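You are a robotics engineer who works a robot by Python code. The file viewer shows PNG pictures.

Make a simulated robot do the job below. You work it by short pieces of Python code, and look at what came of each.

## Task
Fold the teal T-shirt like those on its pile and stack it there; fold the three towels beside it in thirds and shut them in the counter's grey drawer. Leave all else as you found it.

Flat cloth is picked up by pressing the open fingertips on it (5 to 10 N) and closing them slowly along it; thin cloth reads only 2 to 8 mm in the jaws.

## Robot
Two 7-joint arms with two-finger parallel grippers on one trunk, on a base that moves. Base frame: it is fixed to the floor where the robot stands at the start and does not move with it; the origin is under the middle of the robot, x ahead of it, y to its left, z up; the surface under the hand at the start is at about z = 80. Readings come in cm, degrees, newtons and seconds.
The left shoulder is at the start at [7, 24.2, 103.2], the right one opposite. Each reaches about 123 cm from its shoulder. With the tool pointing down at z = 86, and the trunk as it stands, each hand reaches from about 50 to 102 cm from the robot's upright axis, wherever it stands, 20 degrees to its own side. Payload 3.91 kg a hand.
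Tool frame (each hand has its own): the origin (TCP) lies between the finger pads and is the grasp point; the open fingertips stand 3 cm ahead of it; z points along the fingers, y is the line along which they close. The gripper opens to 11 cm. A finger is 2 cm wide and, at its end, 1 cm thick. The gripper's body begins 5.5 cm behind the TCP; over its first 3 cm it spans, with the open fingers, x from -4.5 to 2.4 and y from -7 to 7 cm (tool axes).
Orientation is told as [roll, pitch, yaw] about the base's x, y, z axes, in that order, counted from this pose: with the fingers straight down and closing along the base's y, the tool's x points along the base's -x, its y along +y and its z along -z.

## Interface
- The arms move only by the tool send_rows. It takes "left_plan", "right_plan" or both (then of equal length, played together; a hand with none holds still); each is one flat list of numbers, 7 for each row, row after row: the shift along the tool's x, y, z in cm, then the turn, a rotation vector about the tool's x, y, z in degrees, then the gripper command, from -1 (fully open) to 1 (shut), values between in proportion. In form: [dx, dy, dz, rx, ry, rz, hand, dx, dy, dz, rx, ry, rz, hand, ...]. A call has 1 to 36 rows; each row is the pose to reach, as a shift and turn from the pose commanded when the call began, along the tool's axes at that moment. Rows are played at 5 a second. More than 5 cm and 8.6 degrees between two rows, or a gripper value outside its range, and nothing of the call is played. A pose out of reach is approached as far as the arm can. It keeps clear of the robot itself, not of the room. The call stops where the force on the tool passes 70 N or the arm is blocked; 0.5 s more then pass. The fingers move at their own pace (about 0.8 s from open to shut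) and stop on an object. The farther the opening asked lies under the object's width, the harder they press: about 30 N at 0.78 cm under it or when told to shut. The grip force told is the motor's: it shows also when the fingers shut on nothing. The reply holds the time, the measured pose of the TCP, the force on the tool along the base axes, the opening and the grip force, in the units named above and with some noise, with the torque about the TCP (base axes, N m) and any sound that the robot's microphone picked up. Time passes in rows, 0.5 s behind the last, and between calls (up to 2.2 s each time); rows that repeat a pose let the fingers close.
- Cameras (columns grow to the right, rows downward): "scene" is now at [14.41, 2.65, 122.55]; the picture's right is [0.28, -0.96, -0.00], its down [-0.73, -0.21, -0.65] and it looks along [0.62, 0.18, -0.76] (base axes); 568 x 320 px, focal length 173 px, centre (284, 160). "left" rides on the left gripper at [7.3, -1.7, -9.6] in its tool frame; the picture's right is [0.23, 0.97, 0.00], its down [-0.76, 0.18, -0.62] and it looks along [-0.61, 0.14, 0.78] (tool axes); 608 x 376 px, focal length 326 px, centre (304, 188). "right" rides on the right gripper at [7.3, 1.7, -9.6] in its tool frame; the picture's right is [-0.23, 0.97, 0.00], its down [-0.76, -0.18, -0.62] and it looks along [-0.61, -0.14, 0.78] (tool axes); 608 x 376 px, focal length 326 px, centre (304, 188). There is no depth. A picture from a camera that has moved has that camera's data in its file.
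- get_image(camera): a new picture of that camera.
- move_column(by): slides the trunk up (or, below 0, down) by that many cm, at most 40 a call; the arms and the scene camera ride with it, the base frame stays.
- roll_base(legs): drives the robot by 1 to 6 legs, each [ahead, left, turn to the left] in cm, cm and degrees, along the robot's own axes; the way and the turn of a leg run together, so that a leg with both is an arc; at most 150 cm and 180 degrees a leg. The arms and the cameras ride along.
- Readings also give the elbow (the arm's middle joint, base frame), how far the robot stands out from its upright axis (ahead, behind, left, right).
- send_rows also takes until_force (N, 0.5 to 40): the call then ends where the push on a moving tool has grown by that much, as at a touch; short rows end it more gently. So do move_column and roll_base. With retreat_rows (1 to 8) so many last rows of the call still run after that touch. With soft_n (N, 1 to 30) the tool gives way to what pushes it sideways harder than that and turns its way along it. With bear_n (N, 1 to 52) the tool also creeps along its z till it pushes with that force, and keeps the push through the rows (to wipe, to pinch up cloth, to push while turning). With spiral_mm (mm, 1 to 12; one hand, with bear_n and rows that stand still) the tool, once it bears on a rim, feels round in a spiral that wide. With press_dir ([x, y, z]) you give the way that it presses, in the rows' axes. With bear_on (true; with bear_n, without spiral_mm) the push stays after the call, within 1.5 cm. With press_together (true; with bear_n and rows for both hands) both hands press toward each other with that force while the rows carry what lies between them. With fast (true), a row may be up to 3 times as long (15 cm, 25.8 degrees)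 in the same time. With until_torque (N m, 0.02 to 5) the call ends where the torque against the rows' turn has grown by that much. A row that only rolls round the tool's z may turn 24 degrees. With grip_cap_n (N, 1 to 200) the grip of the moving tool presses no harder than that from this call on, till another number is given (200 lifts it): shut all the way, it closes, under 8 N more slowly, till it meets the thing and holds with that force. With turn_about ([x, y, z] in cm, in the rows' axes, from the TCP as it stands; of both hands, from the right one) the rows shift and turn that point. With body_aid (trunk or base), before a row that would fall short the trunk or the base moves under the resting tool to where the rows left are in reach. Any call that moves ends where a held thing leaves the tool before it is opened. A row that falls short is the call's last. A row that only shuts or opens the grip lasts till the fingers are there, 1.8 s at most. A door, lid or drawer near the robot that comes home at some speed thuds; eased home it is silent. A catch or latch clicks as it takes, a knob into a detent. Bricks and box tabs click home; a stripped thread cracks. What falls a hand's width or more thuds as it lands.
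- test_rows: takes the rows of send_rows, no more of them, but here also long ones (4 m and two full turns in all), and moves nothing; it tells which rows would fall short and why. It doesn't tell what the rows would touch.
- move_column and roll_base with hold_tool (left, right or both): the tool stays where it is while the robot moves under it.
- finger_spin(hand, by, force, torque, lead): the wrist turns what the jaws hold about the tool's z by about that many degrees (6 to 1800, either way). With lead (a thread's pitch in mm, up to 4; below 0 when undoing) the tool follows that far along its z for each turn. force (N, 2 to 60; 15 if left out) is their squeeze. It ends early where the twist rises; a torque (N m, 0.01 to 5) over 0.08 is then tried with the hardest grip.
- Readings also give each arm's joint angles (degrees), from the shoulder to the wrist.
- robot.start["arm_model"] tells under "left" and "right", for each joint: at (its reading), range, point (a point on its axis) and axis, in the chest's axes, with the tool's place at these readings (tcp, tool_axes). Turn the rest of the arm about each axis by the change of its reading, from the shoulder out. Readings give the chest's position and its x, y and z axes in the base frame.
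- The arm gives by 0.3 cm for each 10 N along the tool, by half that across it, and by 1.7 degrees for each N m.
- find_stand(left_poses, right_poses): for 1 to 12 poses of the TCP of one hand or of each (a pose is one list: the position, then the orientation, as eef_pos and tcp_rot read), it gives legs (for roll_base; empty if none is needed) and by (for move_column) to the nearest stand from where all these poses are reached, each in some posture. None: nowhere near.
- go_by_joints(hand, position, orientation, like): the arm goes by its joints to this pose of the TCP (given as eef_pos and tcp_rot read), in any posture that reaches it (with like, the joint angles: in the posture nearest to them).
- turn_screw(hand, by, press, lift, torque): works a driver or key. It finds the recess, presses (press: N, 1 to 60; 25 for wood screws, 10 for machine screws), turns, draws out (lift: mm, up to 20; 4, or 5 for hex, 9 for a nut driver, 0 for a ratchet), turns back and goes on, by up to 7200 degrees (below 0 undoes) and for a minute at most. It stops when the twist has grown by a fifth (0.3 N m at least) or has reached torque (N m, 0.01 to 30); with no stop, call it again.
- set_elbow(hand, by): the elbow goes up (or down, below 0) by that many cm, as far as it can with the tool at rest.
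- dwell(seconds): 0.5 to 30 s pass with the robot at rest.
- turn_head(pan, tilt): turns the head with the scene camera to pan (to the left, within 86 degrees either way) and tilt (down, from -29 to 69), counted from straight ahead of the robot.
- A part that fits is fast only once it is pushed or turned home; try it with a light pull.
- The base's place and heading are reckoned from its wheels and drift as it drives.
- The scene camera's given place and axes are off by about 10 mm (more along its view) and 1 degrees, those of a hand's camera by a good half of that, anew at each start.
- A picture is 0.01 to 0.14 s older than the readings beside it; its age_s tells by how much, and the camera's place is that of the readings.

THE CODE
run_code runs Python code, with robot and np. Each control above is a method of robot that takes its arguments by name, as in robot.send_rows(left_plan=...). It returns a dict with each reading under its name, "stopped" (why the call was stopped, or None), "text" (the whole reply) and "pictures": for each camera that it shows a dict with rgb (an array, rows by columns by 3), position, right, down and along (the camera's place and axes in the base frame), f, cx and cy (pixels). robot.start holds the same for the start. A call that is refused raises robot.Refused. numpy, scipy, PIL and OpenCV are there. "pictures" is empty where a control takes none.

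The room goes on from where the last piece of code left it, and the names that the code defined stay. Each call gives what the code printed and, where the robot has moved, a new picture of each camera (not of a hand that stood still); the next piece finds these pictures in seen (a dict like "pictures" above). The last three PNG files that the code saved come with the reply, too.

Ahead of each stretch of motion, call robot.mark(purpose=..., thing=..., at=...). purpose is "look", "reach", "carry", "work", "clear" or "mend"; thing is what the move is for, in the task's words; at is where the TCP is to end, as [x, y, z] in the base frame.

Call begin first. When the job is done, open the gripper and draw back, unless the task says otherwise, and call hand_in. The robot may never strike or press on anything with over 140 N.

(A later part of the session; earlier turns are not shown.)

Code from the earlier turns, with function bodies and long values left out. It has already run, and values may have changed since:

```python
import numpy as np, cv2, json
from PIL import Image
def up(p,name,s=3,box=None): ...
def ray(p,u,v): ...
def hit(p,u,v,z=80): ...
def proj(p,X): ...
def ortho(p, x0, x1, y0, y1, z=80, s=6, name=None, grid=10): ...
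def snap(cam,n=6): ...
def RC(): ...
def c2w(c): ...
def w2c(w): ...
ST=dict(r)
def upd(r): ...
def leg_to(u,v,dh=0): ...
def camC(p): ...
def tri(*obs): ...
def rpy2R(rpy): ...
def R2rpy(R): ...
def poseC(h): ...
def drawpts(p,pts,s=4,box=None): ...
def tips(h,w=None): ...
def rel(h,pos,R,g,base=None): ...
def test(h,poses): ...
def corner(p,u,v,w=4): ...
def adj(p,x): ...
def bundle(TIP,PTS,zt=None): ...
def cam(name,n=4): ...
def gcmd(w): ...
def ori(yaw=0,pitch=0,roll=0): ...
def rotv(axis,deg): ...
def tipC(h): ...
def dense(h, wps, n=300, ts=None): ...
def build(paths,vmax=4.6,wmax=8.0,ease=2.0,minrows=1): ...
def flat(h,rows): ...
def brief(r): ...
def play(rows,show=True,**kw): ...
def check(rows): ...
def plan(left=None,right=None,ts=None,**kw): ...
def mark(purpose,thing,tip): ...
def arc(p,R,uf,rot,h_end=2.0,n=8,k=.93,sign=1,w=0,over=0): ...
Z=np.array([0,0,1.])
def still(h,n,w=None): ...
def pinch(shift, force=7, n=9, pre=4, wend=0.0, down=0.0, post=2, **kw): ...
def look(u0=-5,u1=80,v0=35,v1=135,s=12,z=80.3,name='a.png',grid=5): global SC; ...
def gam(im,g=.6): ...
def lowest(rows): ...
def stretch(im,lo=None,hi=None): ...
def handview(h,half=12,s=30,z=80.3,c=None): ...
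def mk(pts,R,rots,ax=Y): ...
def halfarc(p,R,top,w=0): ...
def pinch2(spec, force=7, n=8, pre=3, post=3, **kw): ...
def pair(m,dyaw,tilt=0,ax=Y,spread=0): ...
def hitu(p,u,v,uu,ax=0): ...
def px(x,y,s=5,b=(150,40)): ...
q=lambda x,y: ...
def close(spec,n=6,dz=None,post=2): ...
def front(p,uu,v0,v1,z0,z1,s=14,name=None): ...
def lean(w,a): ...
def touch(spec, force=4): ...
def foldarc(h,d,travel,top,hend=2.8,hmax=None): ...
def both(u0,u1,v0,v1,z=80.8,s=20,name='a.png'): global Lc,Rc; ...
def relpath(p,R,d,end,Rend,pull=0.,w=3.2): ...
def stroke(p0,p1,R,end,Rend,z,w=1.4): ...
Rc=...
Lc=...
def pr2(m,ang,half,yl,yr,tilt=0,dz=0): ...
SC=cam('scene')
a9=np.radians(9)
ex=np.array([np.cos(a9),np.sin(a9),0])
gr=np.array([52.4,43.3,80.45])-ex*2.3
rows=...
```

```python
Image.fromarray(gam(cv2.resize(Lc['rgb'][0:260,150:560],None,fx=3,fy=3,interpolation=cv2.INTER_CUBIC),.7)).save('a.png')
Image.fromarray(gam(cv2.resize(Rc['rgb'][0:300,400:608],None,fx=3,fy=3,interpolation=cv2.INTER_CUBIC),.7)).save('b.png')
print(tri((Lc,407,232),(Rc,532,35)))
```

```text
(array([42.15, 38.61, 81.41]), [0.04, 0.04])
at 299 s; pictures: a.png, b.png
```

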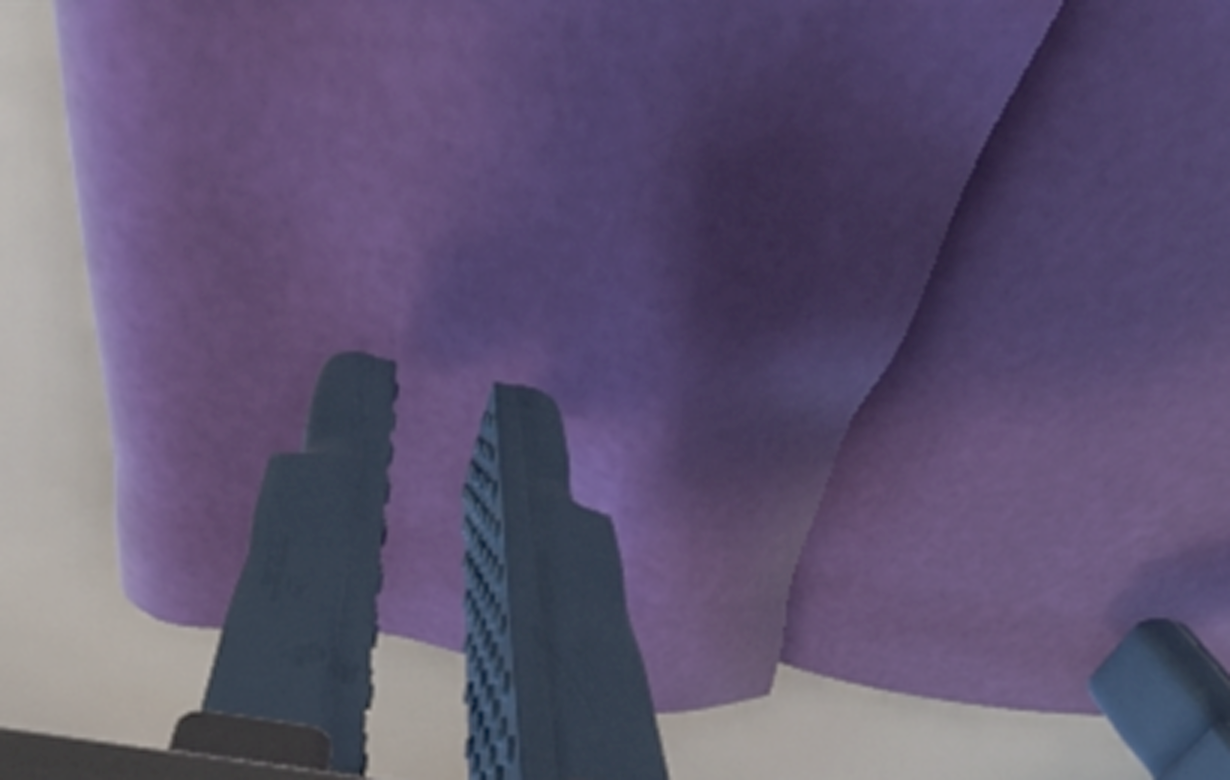

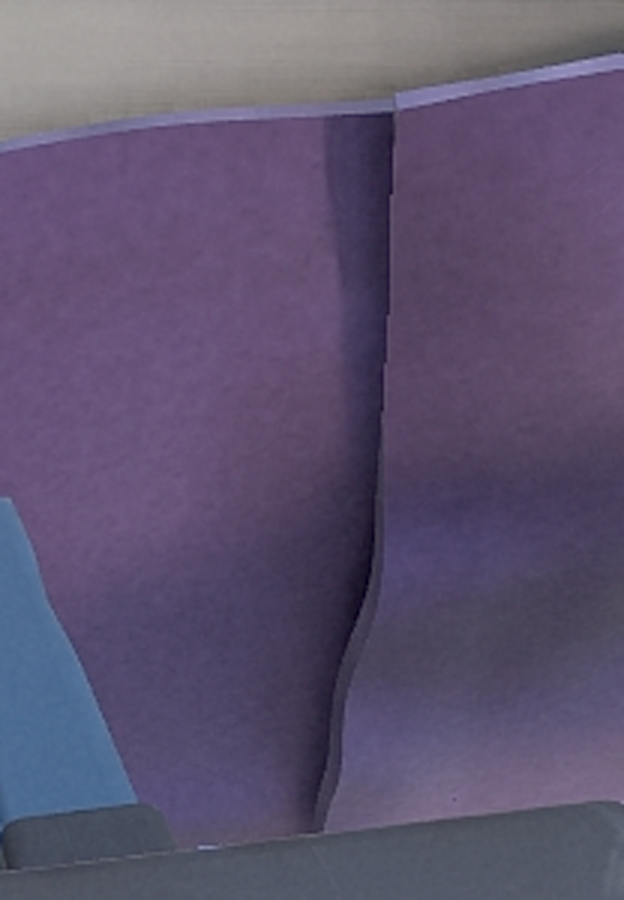

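```python
gr=np.array([49.9,42.95,80.45]); w0=3.6; n=8
p0,R=tipC('right'); R=ori(99)
rs=[((p0+gr)/2,R,w0)]+[(gr,R,w0)]*2
for i in range(1,n+1):
    w=w0*(1-i/n); rs.append((gr+R[:,1]*(w0-max(w,.5))/2,R,w))
rs+=[rs[-1]]*2
q0,_=tipC('left'); RL=ori(-81); q=np.array([31.3,42.2,81.3])
ls=[((q0+q)/2,RL,1.2)]+[(q,RL,1.2)]*3+[(q-ex*2.1*i/7,RL,1.2) for i in range(1,8)]
ls+=[ls[-1]]*(len(rs)-len(ls))
print(R[:,1].round(2),len(rs),len(ls))
mark('mend','purple towel',rs[-1][0])
r=play({'left':ls,'right':rs},bear_n=7)
both(22,58,30,66,80.6,16)
```

```text
[-0.99 -0.16  0.  ] 13 13
t=302.2 stopped=None
 left tip [29.3  41.87 80.69] rpy [  0.  -0. -81.] F [2.1 0.  6.9] w 1.20 gf 0 q [  81   27 -119  104   72  -61    3]
 right tip [48.52 42.69 80.4 ] rpy [-0. -0. 99.] F [0.5 0.9 6.5] w 0.42 gf 30 q [  76   14 -107   72   82  -66  -37]
 left joints allow a turn about the tool's z of: [180.0, -180.0] | right joints allow a turn about the tool's z of: [210.0, -130.0]
at 302 s; pictures: scene, right, left, a.png
```

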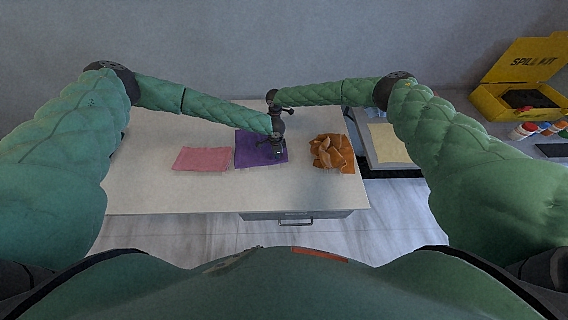

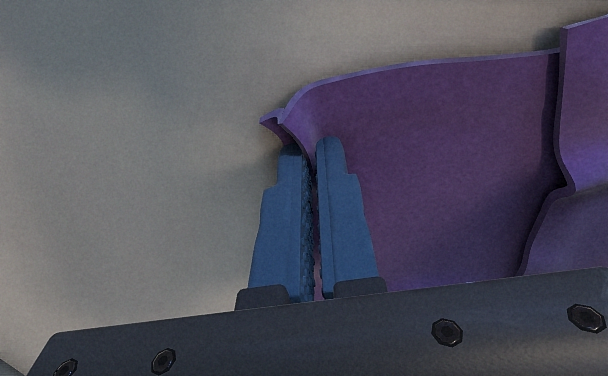

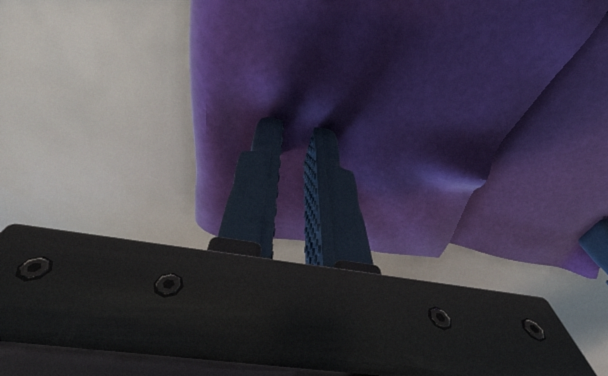

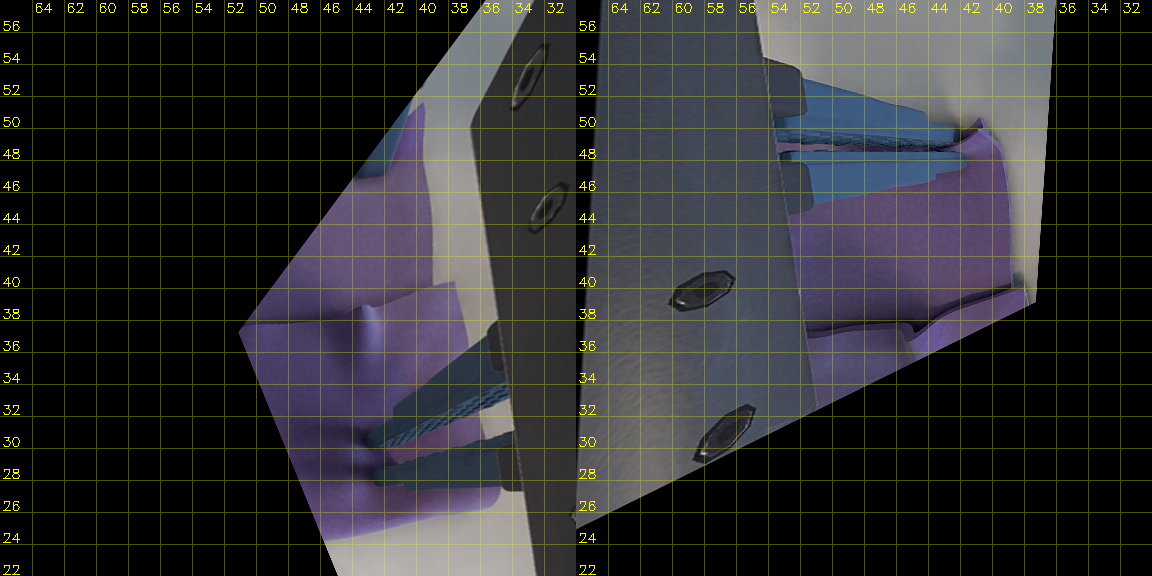

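```python
q0,_=tipC('left')
gl=np.array([46.6,64.0,80.45])
rows=plan(left=[(q0+[0,.5,2.8],ori(-81),1.6),(np.array([35,55,86.5]),ori(-81),3),(gl+[-1,-1,4],ori(-79),3.6),(gl+1.6*Z,ori(-79),3.6)],ts=[1,3,5,6],vmax=3.6)
assert check(rows)
mark('reach','purple towel',gl+1.6*Z)
r=play(rows)
look(10,60,25,75,16,80.8,name='b.png')
both(22,58,34,70,80.5,16)
```

```text
12 rows: every row is in reach
t=305.0 stopped=None
 left tip [46.53 64.11 81.69] rpy [ -0.  -0. -79.] F [-0.1  0.3  0.5] w 3.56 gf 0 q [  83   38 -118   85   87  -58  -30]
 right tip [48.53 42.69 80.4 ] rpy [-0. -0. 99.] F [-0.   0.5  6.4] w 0.42 gf 30 q [  76   15 -107   72   82  -66  -37]
 left joints allow a turn about the tool's z of: [140.0, -200.0]
at 305 s; pictures: scene, left, b.png, a.png
```

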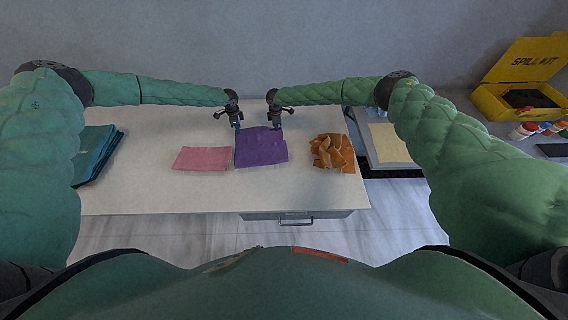

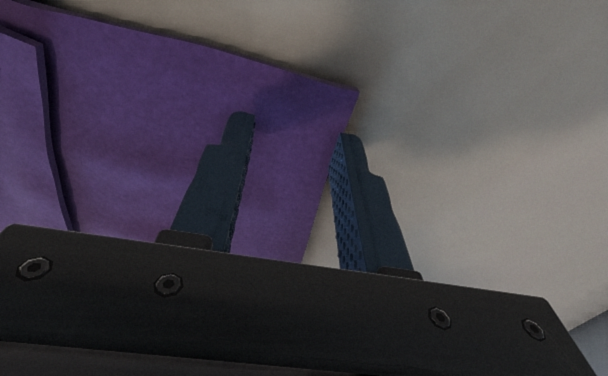

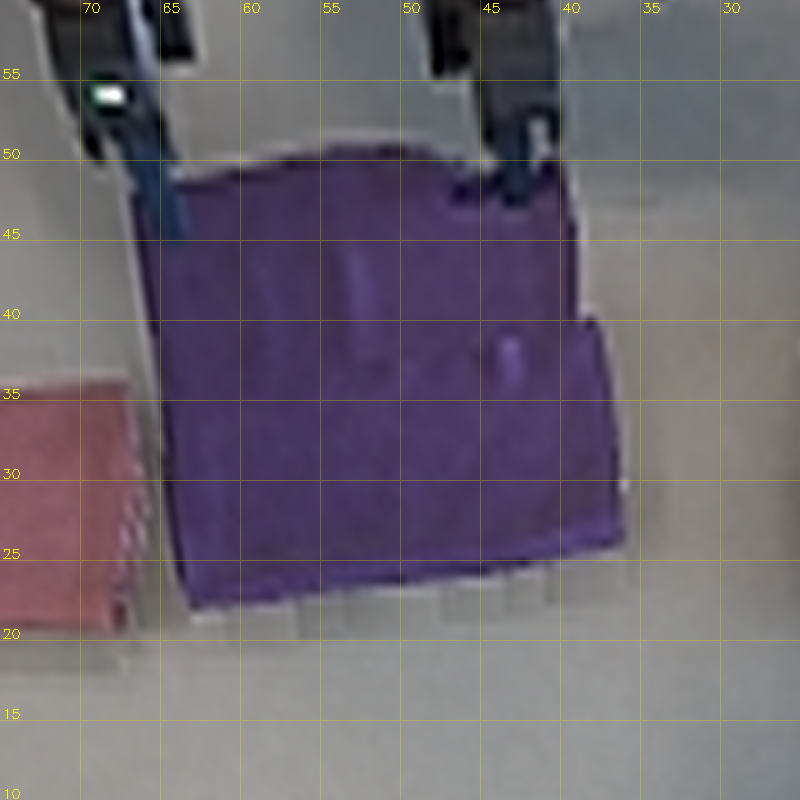

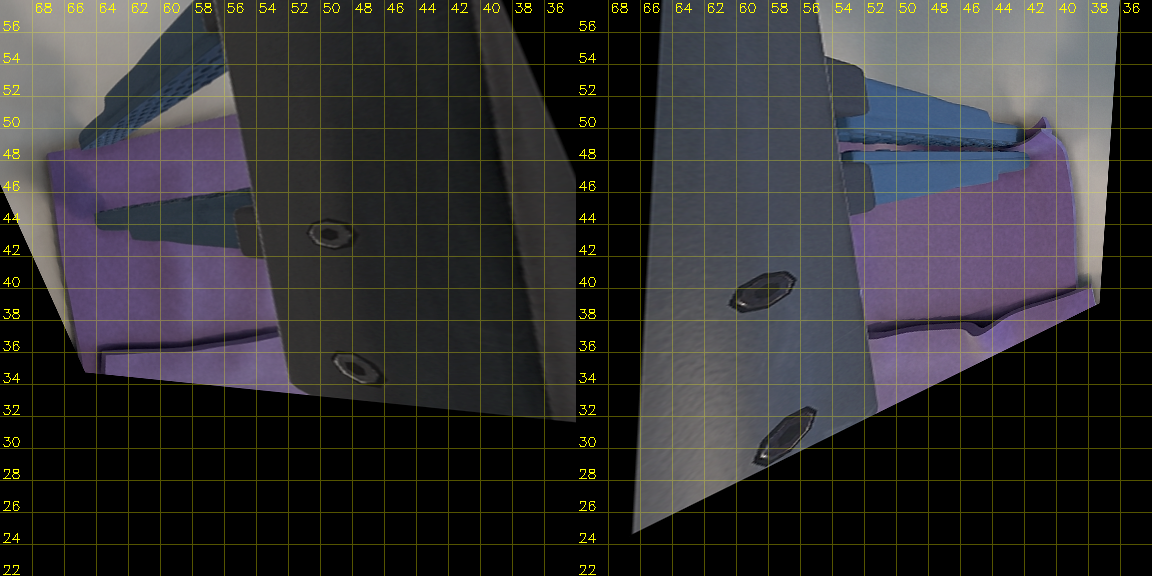

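```python
gl=np.array([46.5,64.1,80.45])
mark('reach','purple towel',gl)
r=pinch2({'left':(gl,3.6,-1)},force=7,n=8,pre=2,post=2)
```

```text
t=308.2 stopped=None
 left tip [45.04 63.73 80.38] rpy [ -0.  -0. -79.] F [ 1.4 -0.   6.8] w 0.40 gf 30 q [  82   38 -117   86   85  -57  -29]
 right tip [48.51 42.69 80.4 ] rpy [-0. -0. 99.] F [-0.1  0.2  6.4] w 0.42 gf 30 q [  76   15 -107   72   82  -66  -37]
 left joints allow a turn about the tool's z of: [140.0, -200.0]
at 308 s; pictures: scene, left
```

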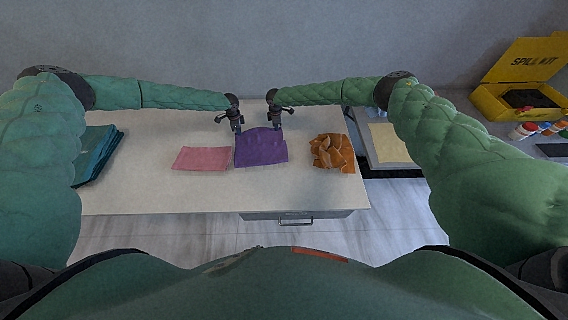

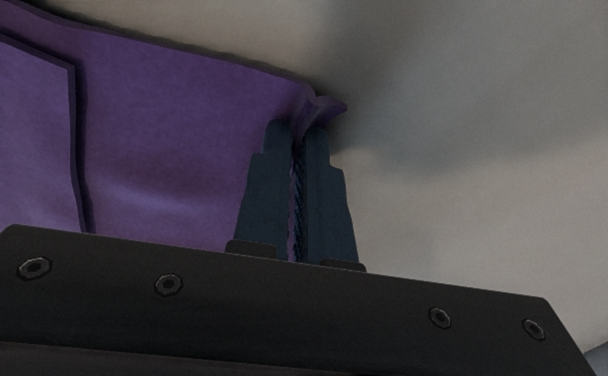

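```python
AL=foldarc('left',-ex,16.0,58,hend=3.2,hmax=7.2); AR=foldarc('right',-ex,17.0,58,hend=3.2,hmax=7.5)
rows=plan(left=AL,right=AR,ts=[1,2,3,3.8],vmax=3)
assert check(rows); print(lowest(rows))
mark('work','purple towel',AR[-1][0])
r=play(rows)
look(10,60,25,75,16,81.2,name='b.png')
both(14,50,32,68,81.2,16)
```

```text
11 rows: every row is in reach
{'left': np.float64(82.6), 'right': np.float64(82.5)}
t=311.4 stopped=None
 left tip [29.1  61.15 82.95] rpy [ 57.  -1. -80.] F [0.6 1.2 1.5] w 0.40 gf 30 q [  70   46 -124  120  -10  -81   32]
 right tip [31.7  39.96 82.92] rpy [-58.  -0.  99.] F [-0.1  0.2  0.2] w 0.40 gf 30 q [  68   27 -118  113   -7  -77   21]
 left joints allow a turn about the tool's z of: [220.0, -240.0] | right joints allow a turn about the tool's z of: [250.0, -220.0]
at 311 s; pictures: scene, right, left, b.png, a.png
```

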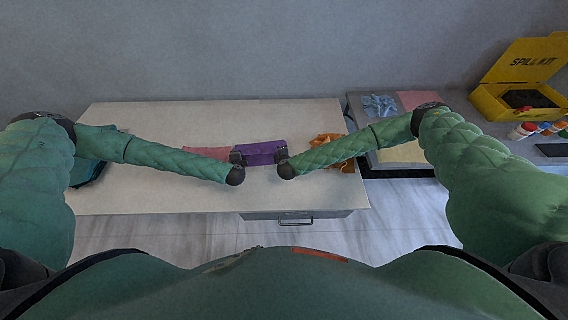

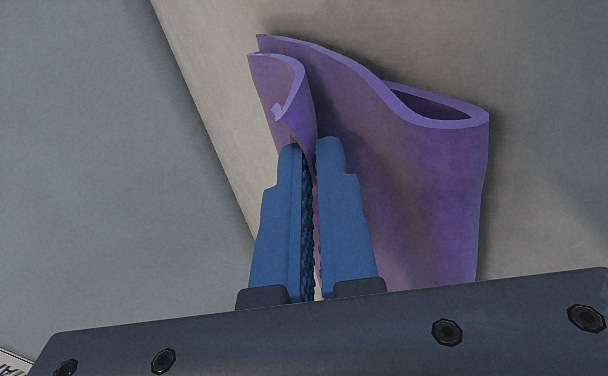

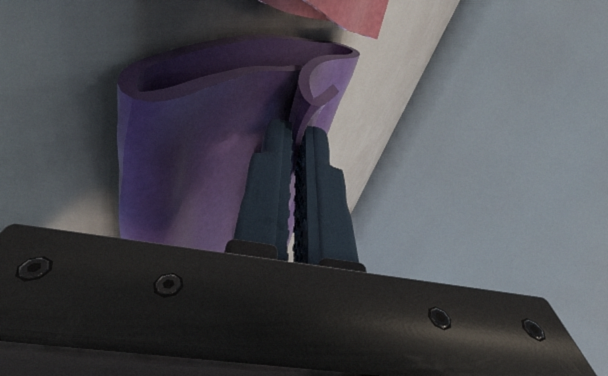

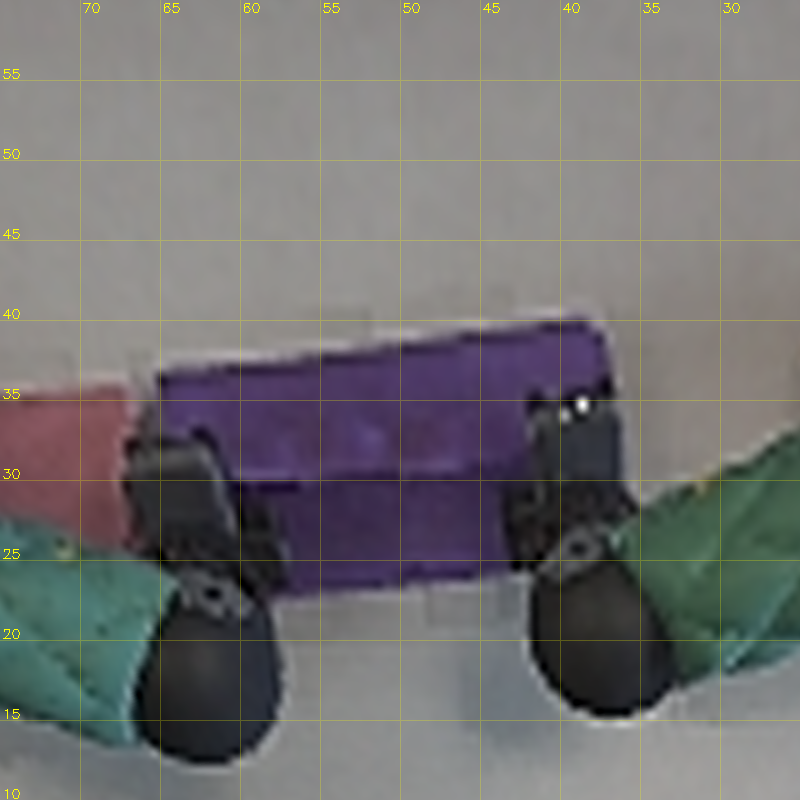

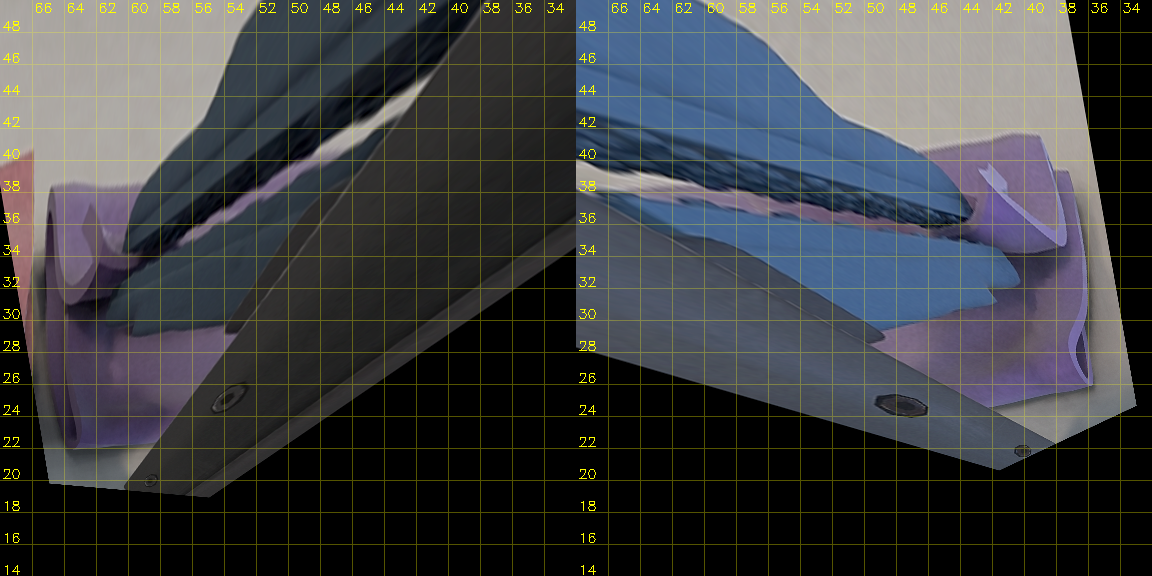

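```python
pl_,Rl_=tipC('left'); pr_,Rr2=tipC('right')
L=relpath(pl_,Rl_,-ex,np.array([22,50,92.]),ori(-75),pull=.7)
Rr=relpath(pr_,Rr2,-ex,np.array([24,18,97.]),ori(60),pull=.3,w=3.6)
Rr=Rr[:-1]+[(np.array([22,33,92.]),ori(85,-20),4),Rr[-1]]
L=L[:-1]+[(np.array([20.5,56,88.]),ori(-78,-22),3.2),L[-1]]
rows=plan(left=L,right=Rr,ts=[1,2,3,5.5,8],ease=4)
print(len(rows['left']),check(rows),lowest(rows))
for a in rows['right']: print(a[0].round(1),a[1][:,2].round(2),round(a[2],1))
```

```text
17 rows: every row is in reach
17 True {'left': np.float64(82.8), 'right': np.float64(82.8)}
[31.  39.9 83.4] [ 0.84  0.14 -0.53] 2.8
[29.6 39.7 83.5] [ 0.8   0.14 -0.58] 3.2
[26.8 39.3 83.7] [ 0.76  0.13 -0.63] 3.4
[25.1 38.8 84.1] [ 0.69  0.13 -0.71] 3.6
[24.3 38.2 84.8] [ 0.61  0.16 -0.78] 3.7
[23.6 37.6 85.9] [ 0.52  0.18 -0.84] 3.7
[23.1 36.8 87.2] [ 0.42  0.21 -0.88] 3.8
[22.6 36.  88.6] [ 0.32  0.24 -0.92] 3.8
[22.3 35.  90. ] [ 0.22  0.28 -0.94] 3.9
[22.1 33.9 91.2] [ 0.12  0.31 -0.94] 4.0
[22.  32.6 92.2] [ 0.03  0.33 -0.94] 4.0
[22.1 30.2 93.5] [ 0.04  0.25 -0.97] 3.9
[22.4 27.2 94.7] [ 0.03  0.18 -0.98] 3.8
[22.8 24.  95.7] [ 0.03  0.11 -0.99] 3.7
[23.3 21.2 96.4] [ 0.02  0.06 -1.  ] 3.7
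[23.7 19.2 96.8] [ 0.01  0.02 -1.  ] 3.6
[24. 18. 97.] [-0. -0. -1.] 3.6
at 311 s; pictures: scene
```

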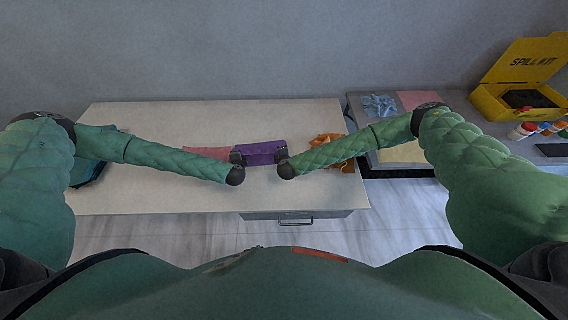

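```python
ax=np.cross(Z,-ex)
L=relpath(pl_,Rl_,-ex,np.array([22,52,92.]),ori(-75),pull=.7)
Rr=relpath(pr_,Rr2,-ex,np.array([24,18,97.]),ori(60),pull=.3,w=3.6)
Rr=Rr[:-1]+[(np.array([22,33,91.]),rotv(ax,22)@ori(85),4),Rr[-1]]
L=L[:-1]+[(np.array([20.5,57,88.]),rotv(ax,22)@ori(-78),3.2),L[-1]]
rows=plan(left=L,right=Rr,ts=[1.3,2.6,4,7,10],ease=4)
print(len(rows['left']),lowest(rows)); assert check(rows)
print([ (tuple(a[0].round(1).tolist()),round(float(a[2]),1)) for a in rows['left'][:7]])
mark('clear','purple towel',[24,18,97])
r=play(rows)
look(10,60,-5,75,13,81.2,name='b.png')
both(14,54,0,68,81.2,9)
```

```text
14 {'left': np.float64(82.9), 'right': np.float64(82.8)}
14 rows: every row is in reach
[((28.0, 61.0, 83.4), 2.9), ((26.5, 60.8, 83.6), 3.1), ((23.6, 60.4, 83.8), 3.1), ((22.0, 59.8, 84.2), 3.2), ((21.3, 59.1, 85.1), 3.2), ((20.8, 58.4, 86.2), 3.2), ((20.6, 57.6, 87.3), 3.2)]
t=315.4 stopped=None
 left tip [21.98 52.06 91.93] rpy [  0.   0. -75.] F [-0.2  0.1  0.3] w 3.10 gf 0 q [  85   44 -113  123   70  -70    8]
 right tip [23.99 17.99 96.97] rpy [-0. -0. 60.] F [ 0.1 -0.2  0.6] w 3.48 gf 0 q [  80   54 -102  124   73  -77   13]
 left joints allow a turn about the tool's z of: [180.0, -170.0] | right joints allow a turn about the tool's z of: [160.0, -190.0]
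at 315 s; pictures: scene, right, left, b.png, a.png
```

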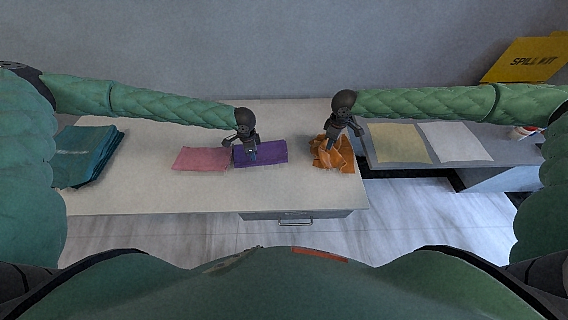

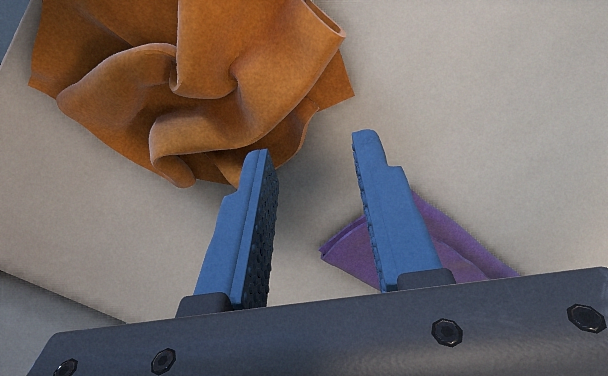

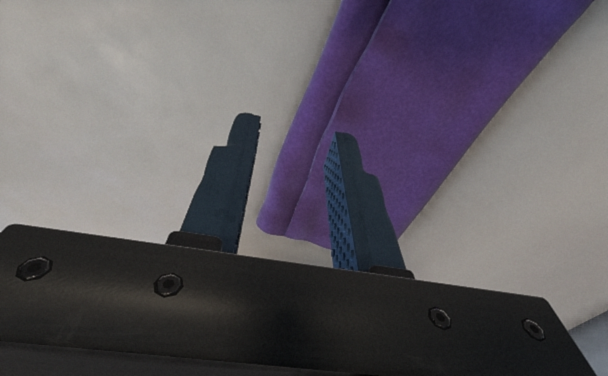

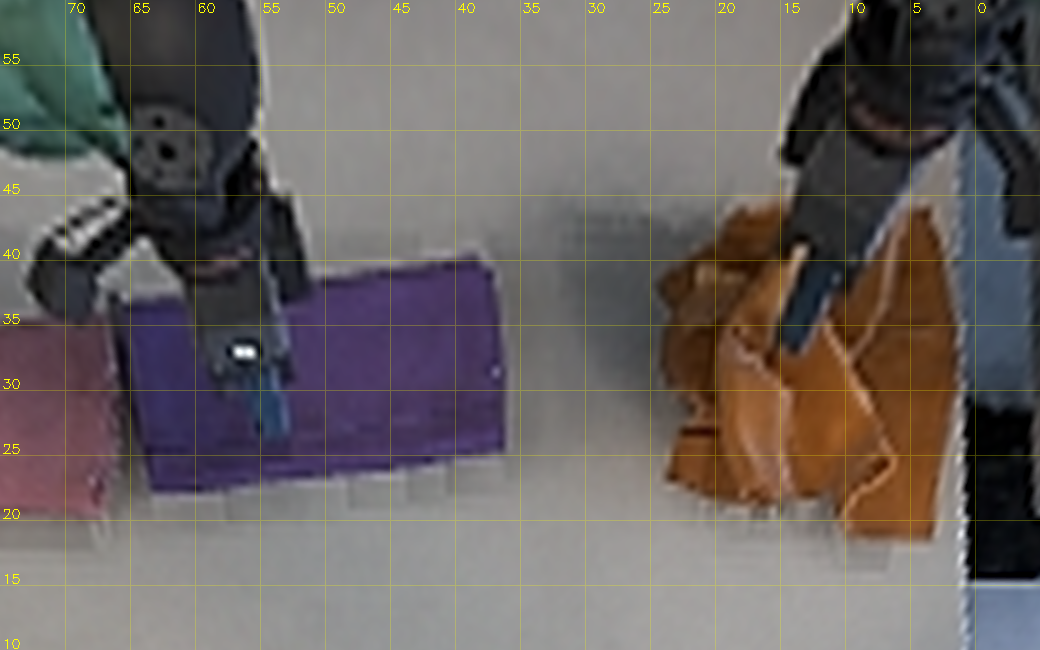

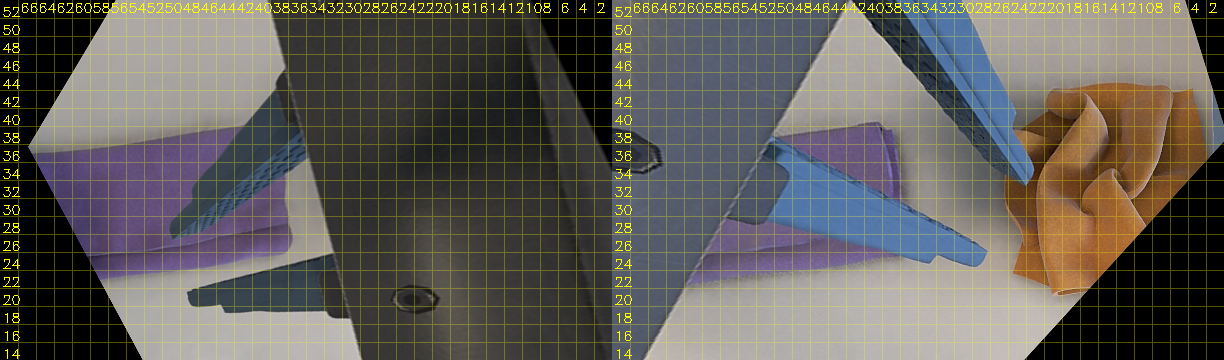

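```python
Rc1=Rc; SC1=SC
Image.fromarray(gam(cv2.resize(Rc['rgb'][0:210,10:370],None,fx=3.6,fy=3.6,interpolation=cv2.INTER_CUBIC),.75)).save('a.png')
up(SC,'b.png',14,(300,122,366,182))
ortho(Rc,14,50,-2,30,80.5,28,'c.png',2)
```

```text
at 315 s; pictures: a.png, b.png, c.png
```

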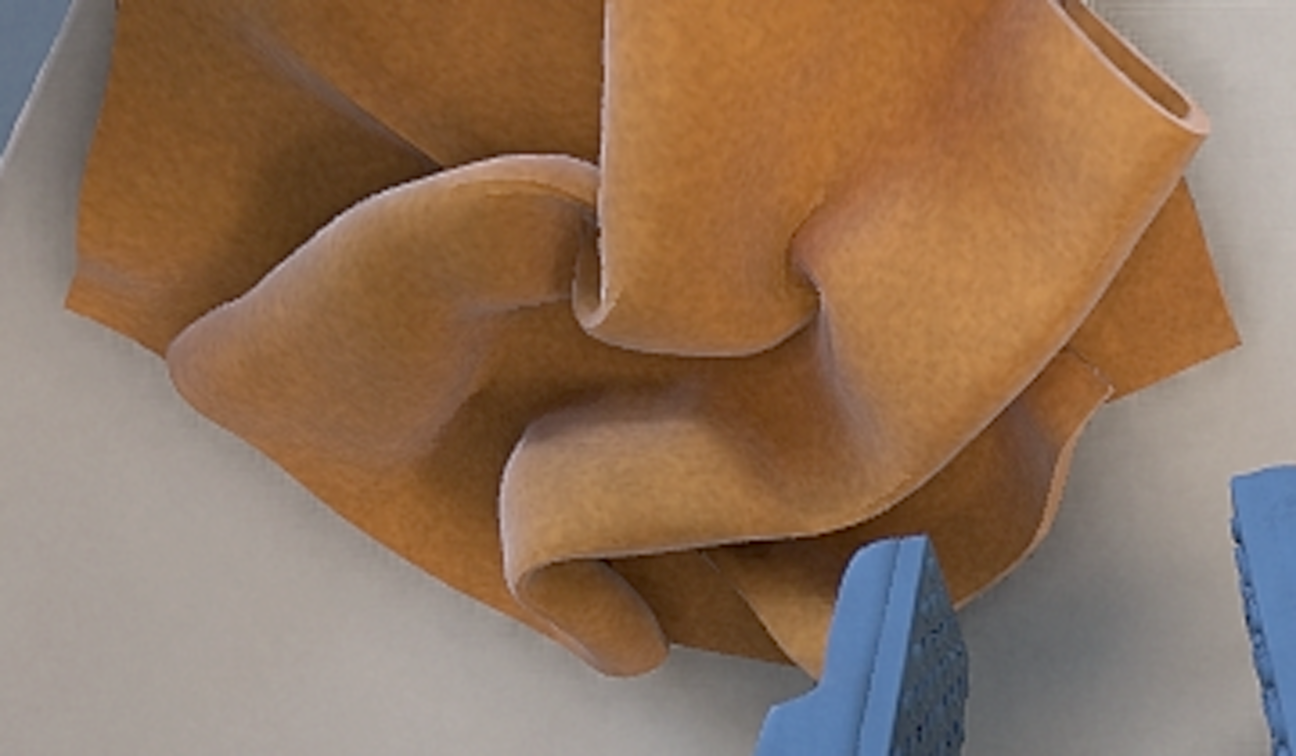

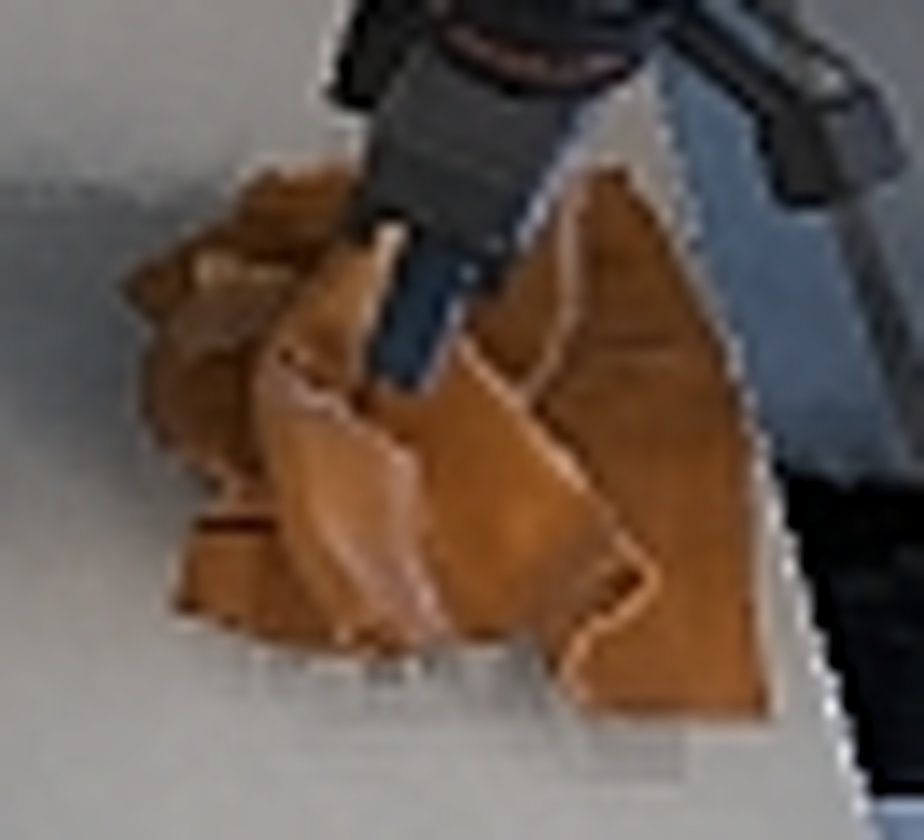

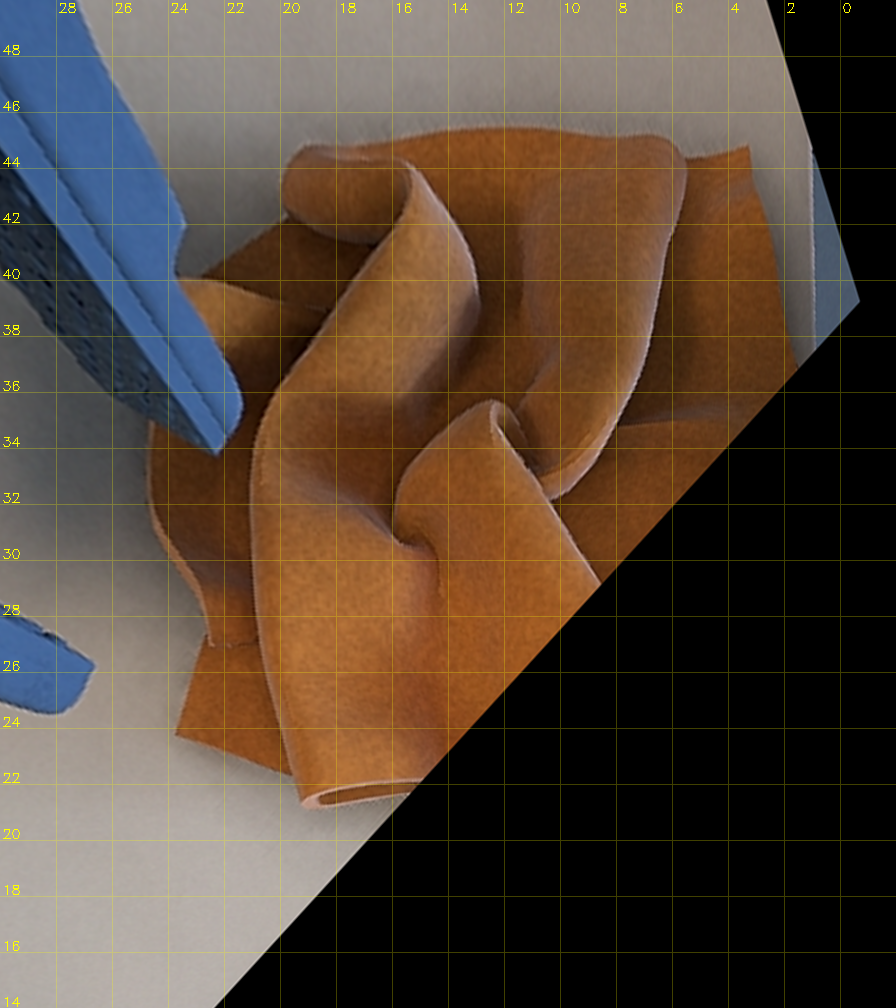

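```python
L=[(np.array([19.5,30,93.]),ori(-40),3.4),(np.array([19.5,12,91.]),ori(-8),3.6),(np.array([20.3,5.0,86.5]),ori(0),3.6)]
Rr=[(np.array([34,10,96.]),ori(112),3.6),(np.array([41,4.5,92.]),ori(162),3.6),(np.array([42.3,3.2,86.5]),ori(180),3.6)]
rows=plan(left=L,right=Rr,ts=[4,7.5,10],ease=3)
print(len(rows['left']),lowest(rows)); ok=check(rows)
print(ST.get('right_elbow'), [k for k in ST.keys()])
```

```text
18 {'left': np.float64(94.9), 'right': np.float64(94.9)}
18 rows: every row is in reach
[49.9, -38.2, 131.4] ['stopped', 'text', 'clock', 'left_eef_pos', 'left_tcp_rot', 'left_ft_force', 'left_torque', 'left_gripper_width', 'left_grasp_force', 'left_joint angles', 'left_elbow', 'right_eef_pos', 'right_tcp_rot', 'right_ft_force', 'right_torque', 'right_gripper_width', 'right_grasp_force', 'right_joint angles', 'right_elbow', 'trunk travel left (down, up)', 'robot x, y, heading', 'stands out', 'chest position', 'chest axes', 'head pan, tilt', 'pictures', "left joints allow a turn about the tool's z of", "right joints allow a turn about the tool's z of", 'stopped in row 3 (left hand)', 'left_mean force', 'right_mean force', 'stopped in row 5 (right hand)', 'stopped in row 6 (right hand)', 'stopped in row 9 (left hand)']
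at 315 s; pictures: scene
```

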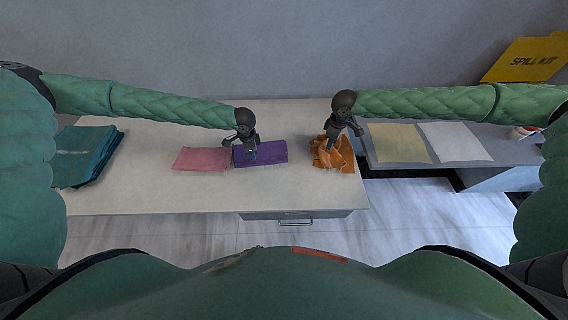

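```python
mark('reach','orange towel',[42.3,3.2,86.5])
r=play(rows)
both(14,50,-4,26,80.5,19)
print(ST['right_elbow'],ST['left_elbow'])
```

```text
t=319.6 stopped=None
 left tip [20.29  4.96 86.55] rpy [ 0.  0. -0.] F [-0.1  0.4  0.2] w 3.40 gf 0 q [  70   -5 -101   88   69  -80   96]
 right tip [42.19  3.2  86.45] rpy [ -0.  -0. 180.] F [0.2 0.4 0.5] w 3.48 gf 0 q [  80   52 -108   94   81  -65 -134]
 left joints allow a turn about the tool's z of: [270.0, -100.0] | right joints allow a turn about the tool's z of: [310.0, -30.0]
[51.8, -37.2, 130.9] [86.2, 36.9, 118.8]
at 320 s; pictures: scene, right, left, a.png
```

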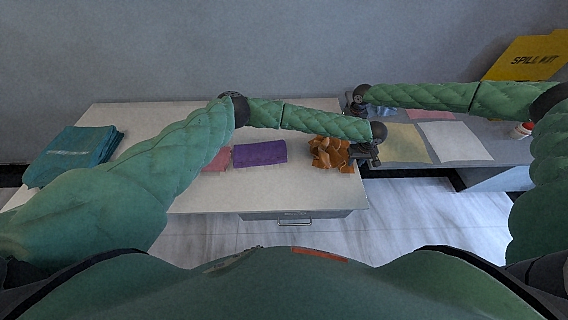

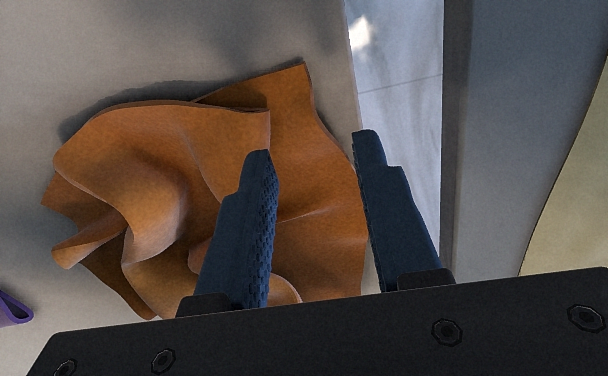

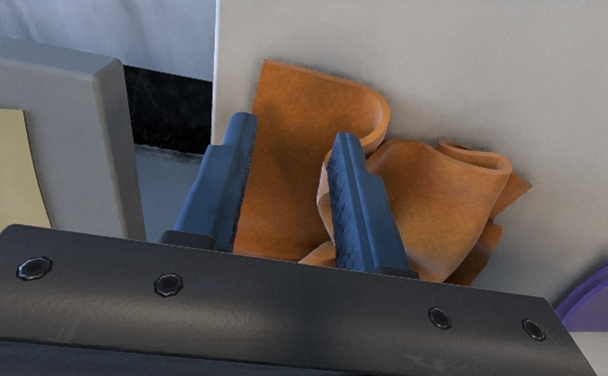

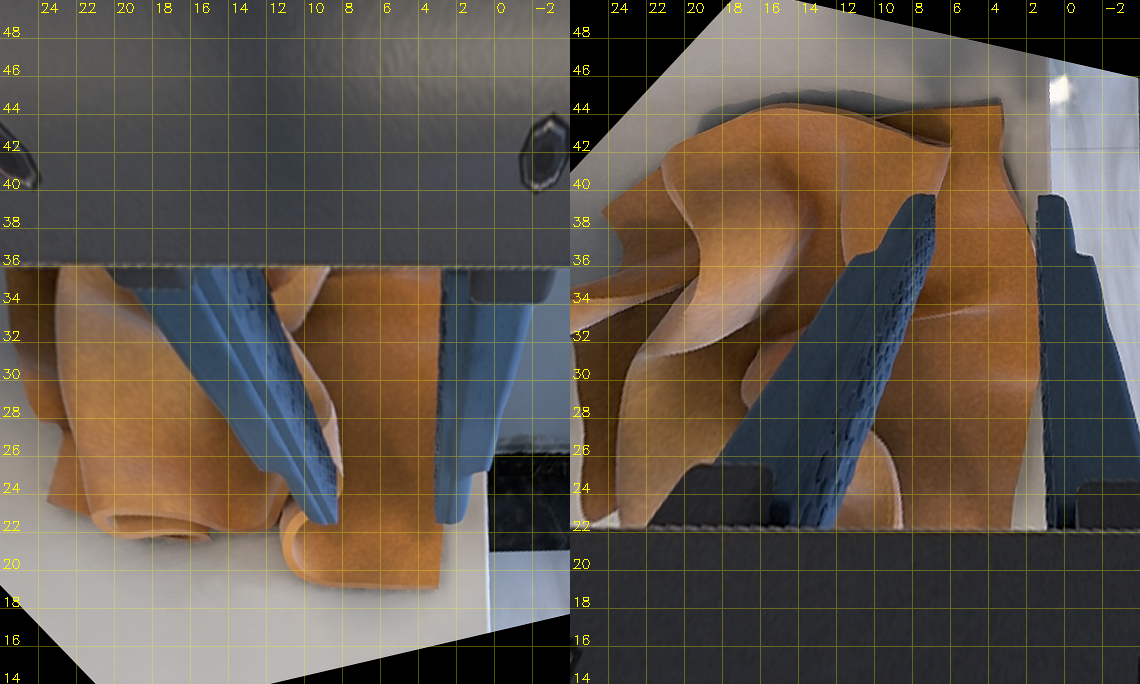

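```python
print(tri((Rc,269,112),(Rc1,57,99)))
print(tri((Rc,304,63),(Rc1,28,85)))
up(Rc,'a.png',4,(140,40,400,230))
```

```text
(array([42.85,  5.76, 81.94]), [0.13, 0.13])
(array([44.56,  3.31, 80.7 ]), [0.02, 0.02])
at 320 s; pictures: a.png
```

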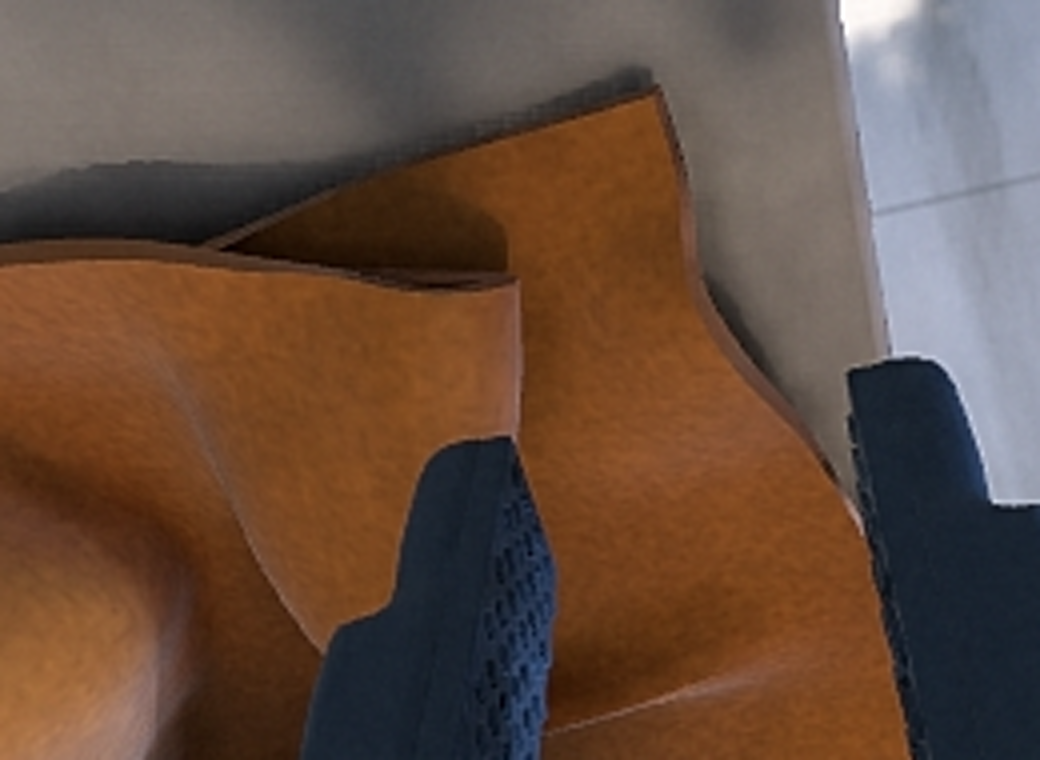

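```python
gl=np.array([21.1,4.9,80.45]); gr=np.array([42.2,5.1,80.45])
rows=plan(left=[(np.array([20.6,4.7,84.]),ori(0),3.4),(np.array([20.9,4.8,82.4]),ori(0),3.4),(gl+.9*Z,ori(0),3.4)],
          right=[(np.array([42.2,2.5,83.2]),ori(180),3.3),(np.array([42.2,2.8,81.35]),ori(180),3.3),(gr+.7*Z,ori(180),3.3)],ts=[1,2,3.3],vmax=1.8)
for a in rows['right']: print(a[0].round(1))
assert check(rows)
mark('reach','orange towel',gr)
r=play(rows)
up(cam('right'),'a.png',3,(140,20,440,260))
```

```text
[42.2  3.  85.9]
[42.2  2.7 84.8]
[42.2  2.5 83.4]
[42.2  2.6 82. ]
[42.2  3.4 81.2]
[42.2  4.5 81.2]
[42.2  5.1 81.2]
7 rows: every row is in reach
t=322.2 stopped=None
 left tip [21.19  4.96 81.42] rpy [-0.  0.  0.] F [-0.1  0.3 -0.1] w 3.40 gf 0 q [  67   -5 -103   83   67  -77   94]
 right tip [42.27  5.15 81.27] rpy [  -0.    0. -180.] F [-0.1 -0.   0.4] w 3.48 gf 0 q [  76   48 -108   91   79  -62 -133]
 left joints allow a turn about the tool's z of: [260.0, -100.0] | right joints allow a turn about the tool's z of: [310.0, -30.0]
at 322 s; pictures: scene, right, left, a.png
```

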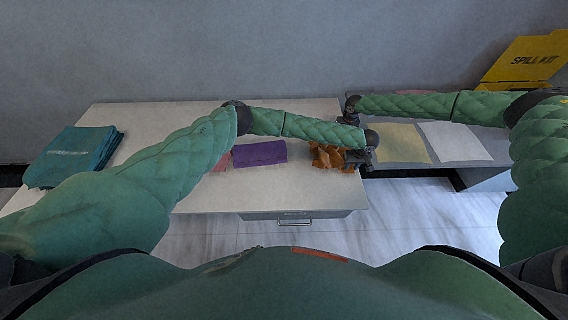

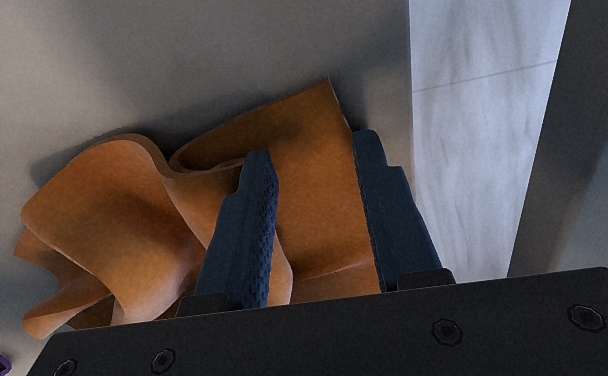

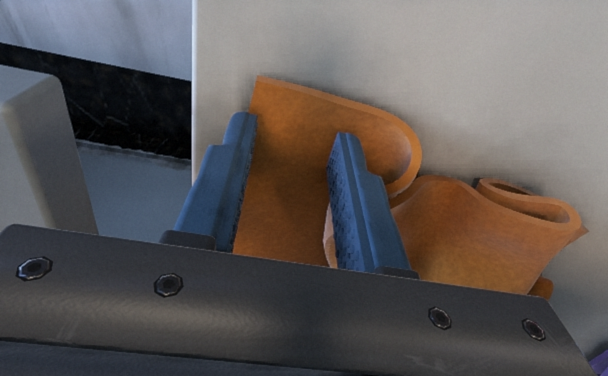

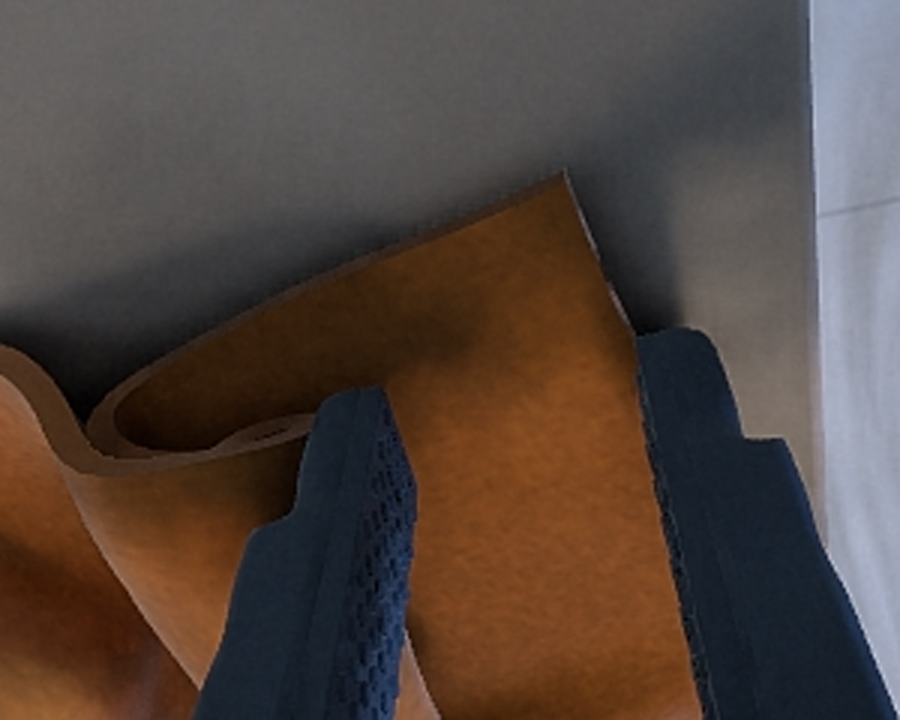

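```python
gl=np.array([21.1,4.95,80.45]); gr=np.array([42.3,5.2,80.45])
r=pinch2({'left':(gl,3.4,1),'right':(gr,3.3,-1)},force=7,n=8,pre=1,post=2)
```

```text
t=325.2 stopped=None
 left tip [20.98  6.27 80.39] rpy [-0.  0.  0.] F [-0.8 -0.6  6.4] w 0.40 gf 30 q [  66   -4 -103   84   66  -77   94]
 right tip [42.33  6.49 80.45] rpy [   0.    1. -180.] F [ 0.5 -1.1  7.6] w 0.42 gf 30 q [  75   47 -108   90   78  -62 -132]
 left joints allow a turn about the tool's z of: [270.0, -100.0] | right joints allow a turn about the tool's z of: [310.0, -40.0]
at 325 s; pictures: scene, right, left
```

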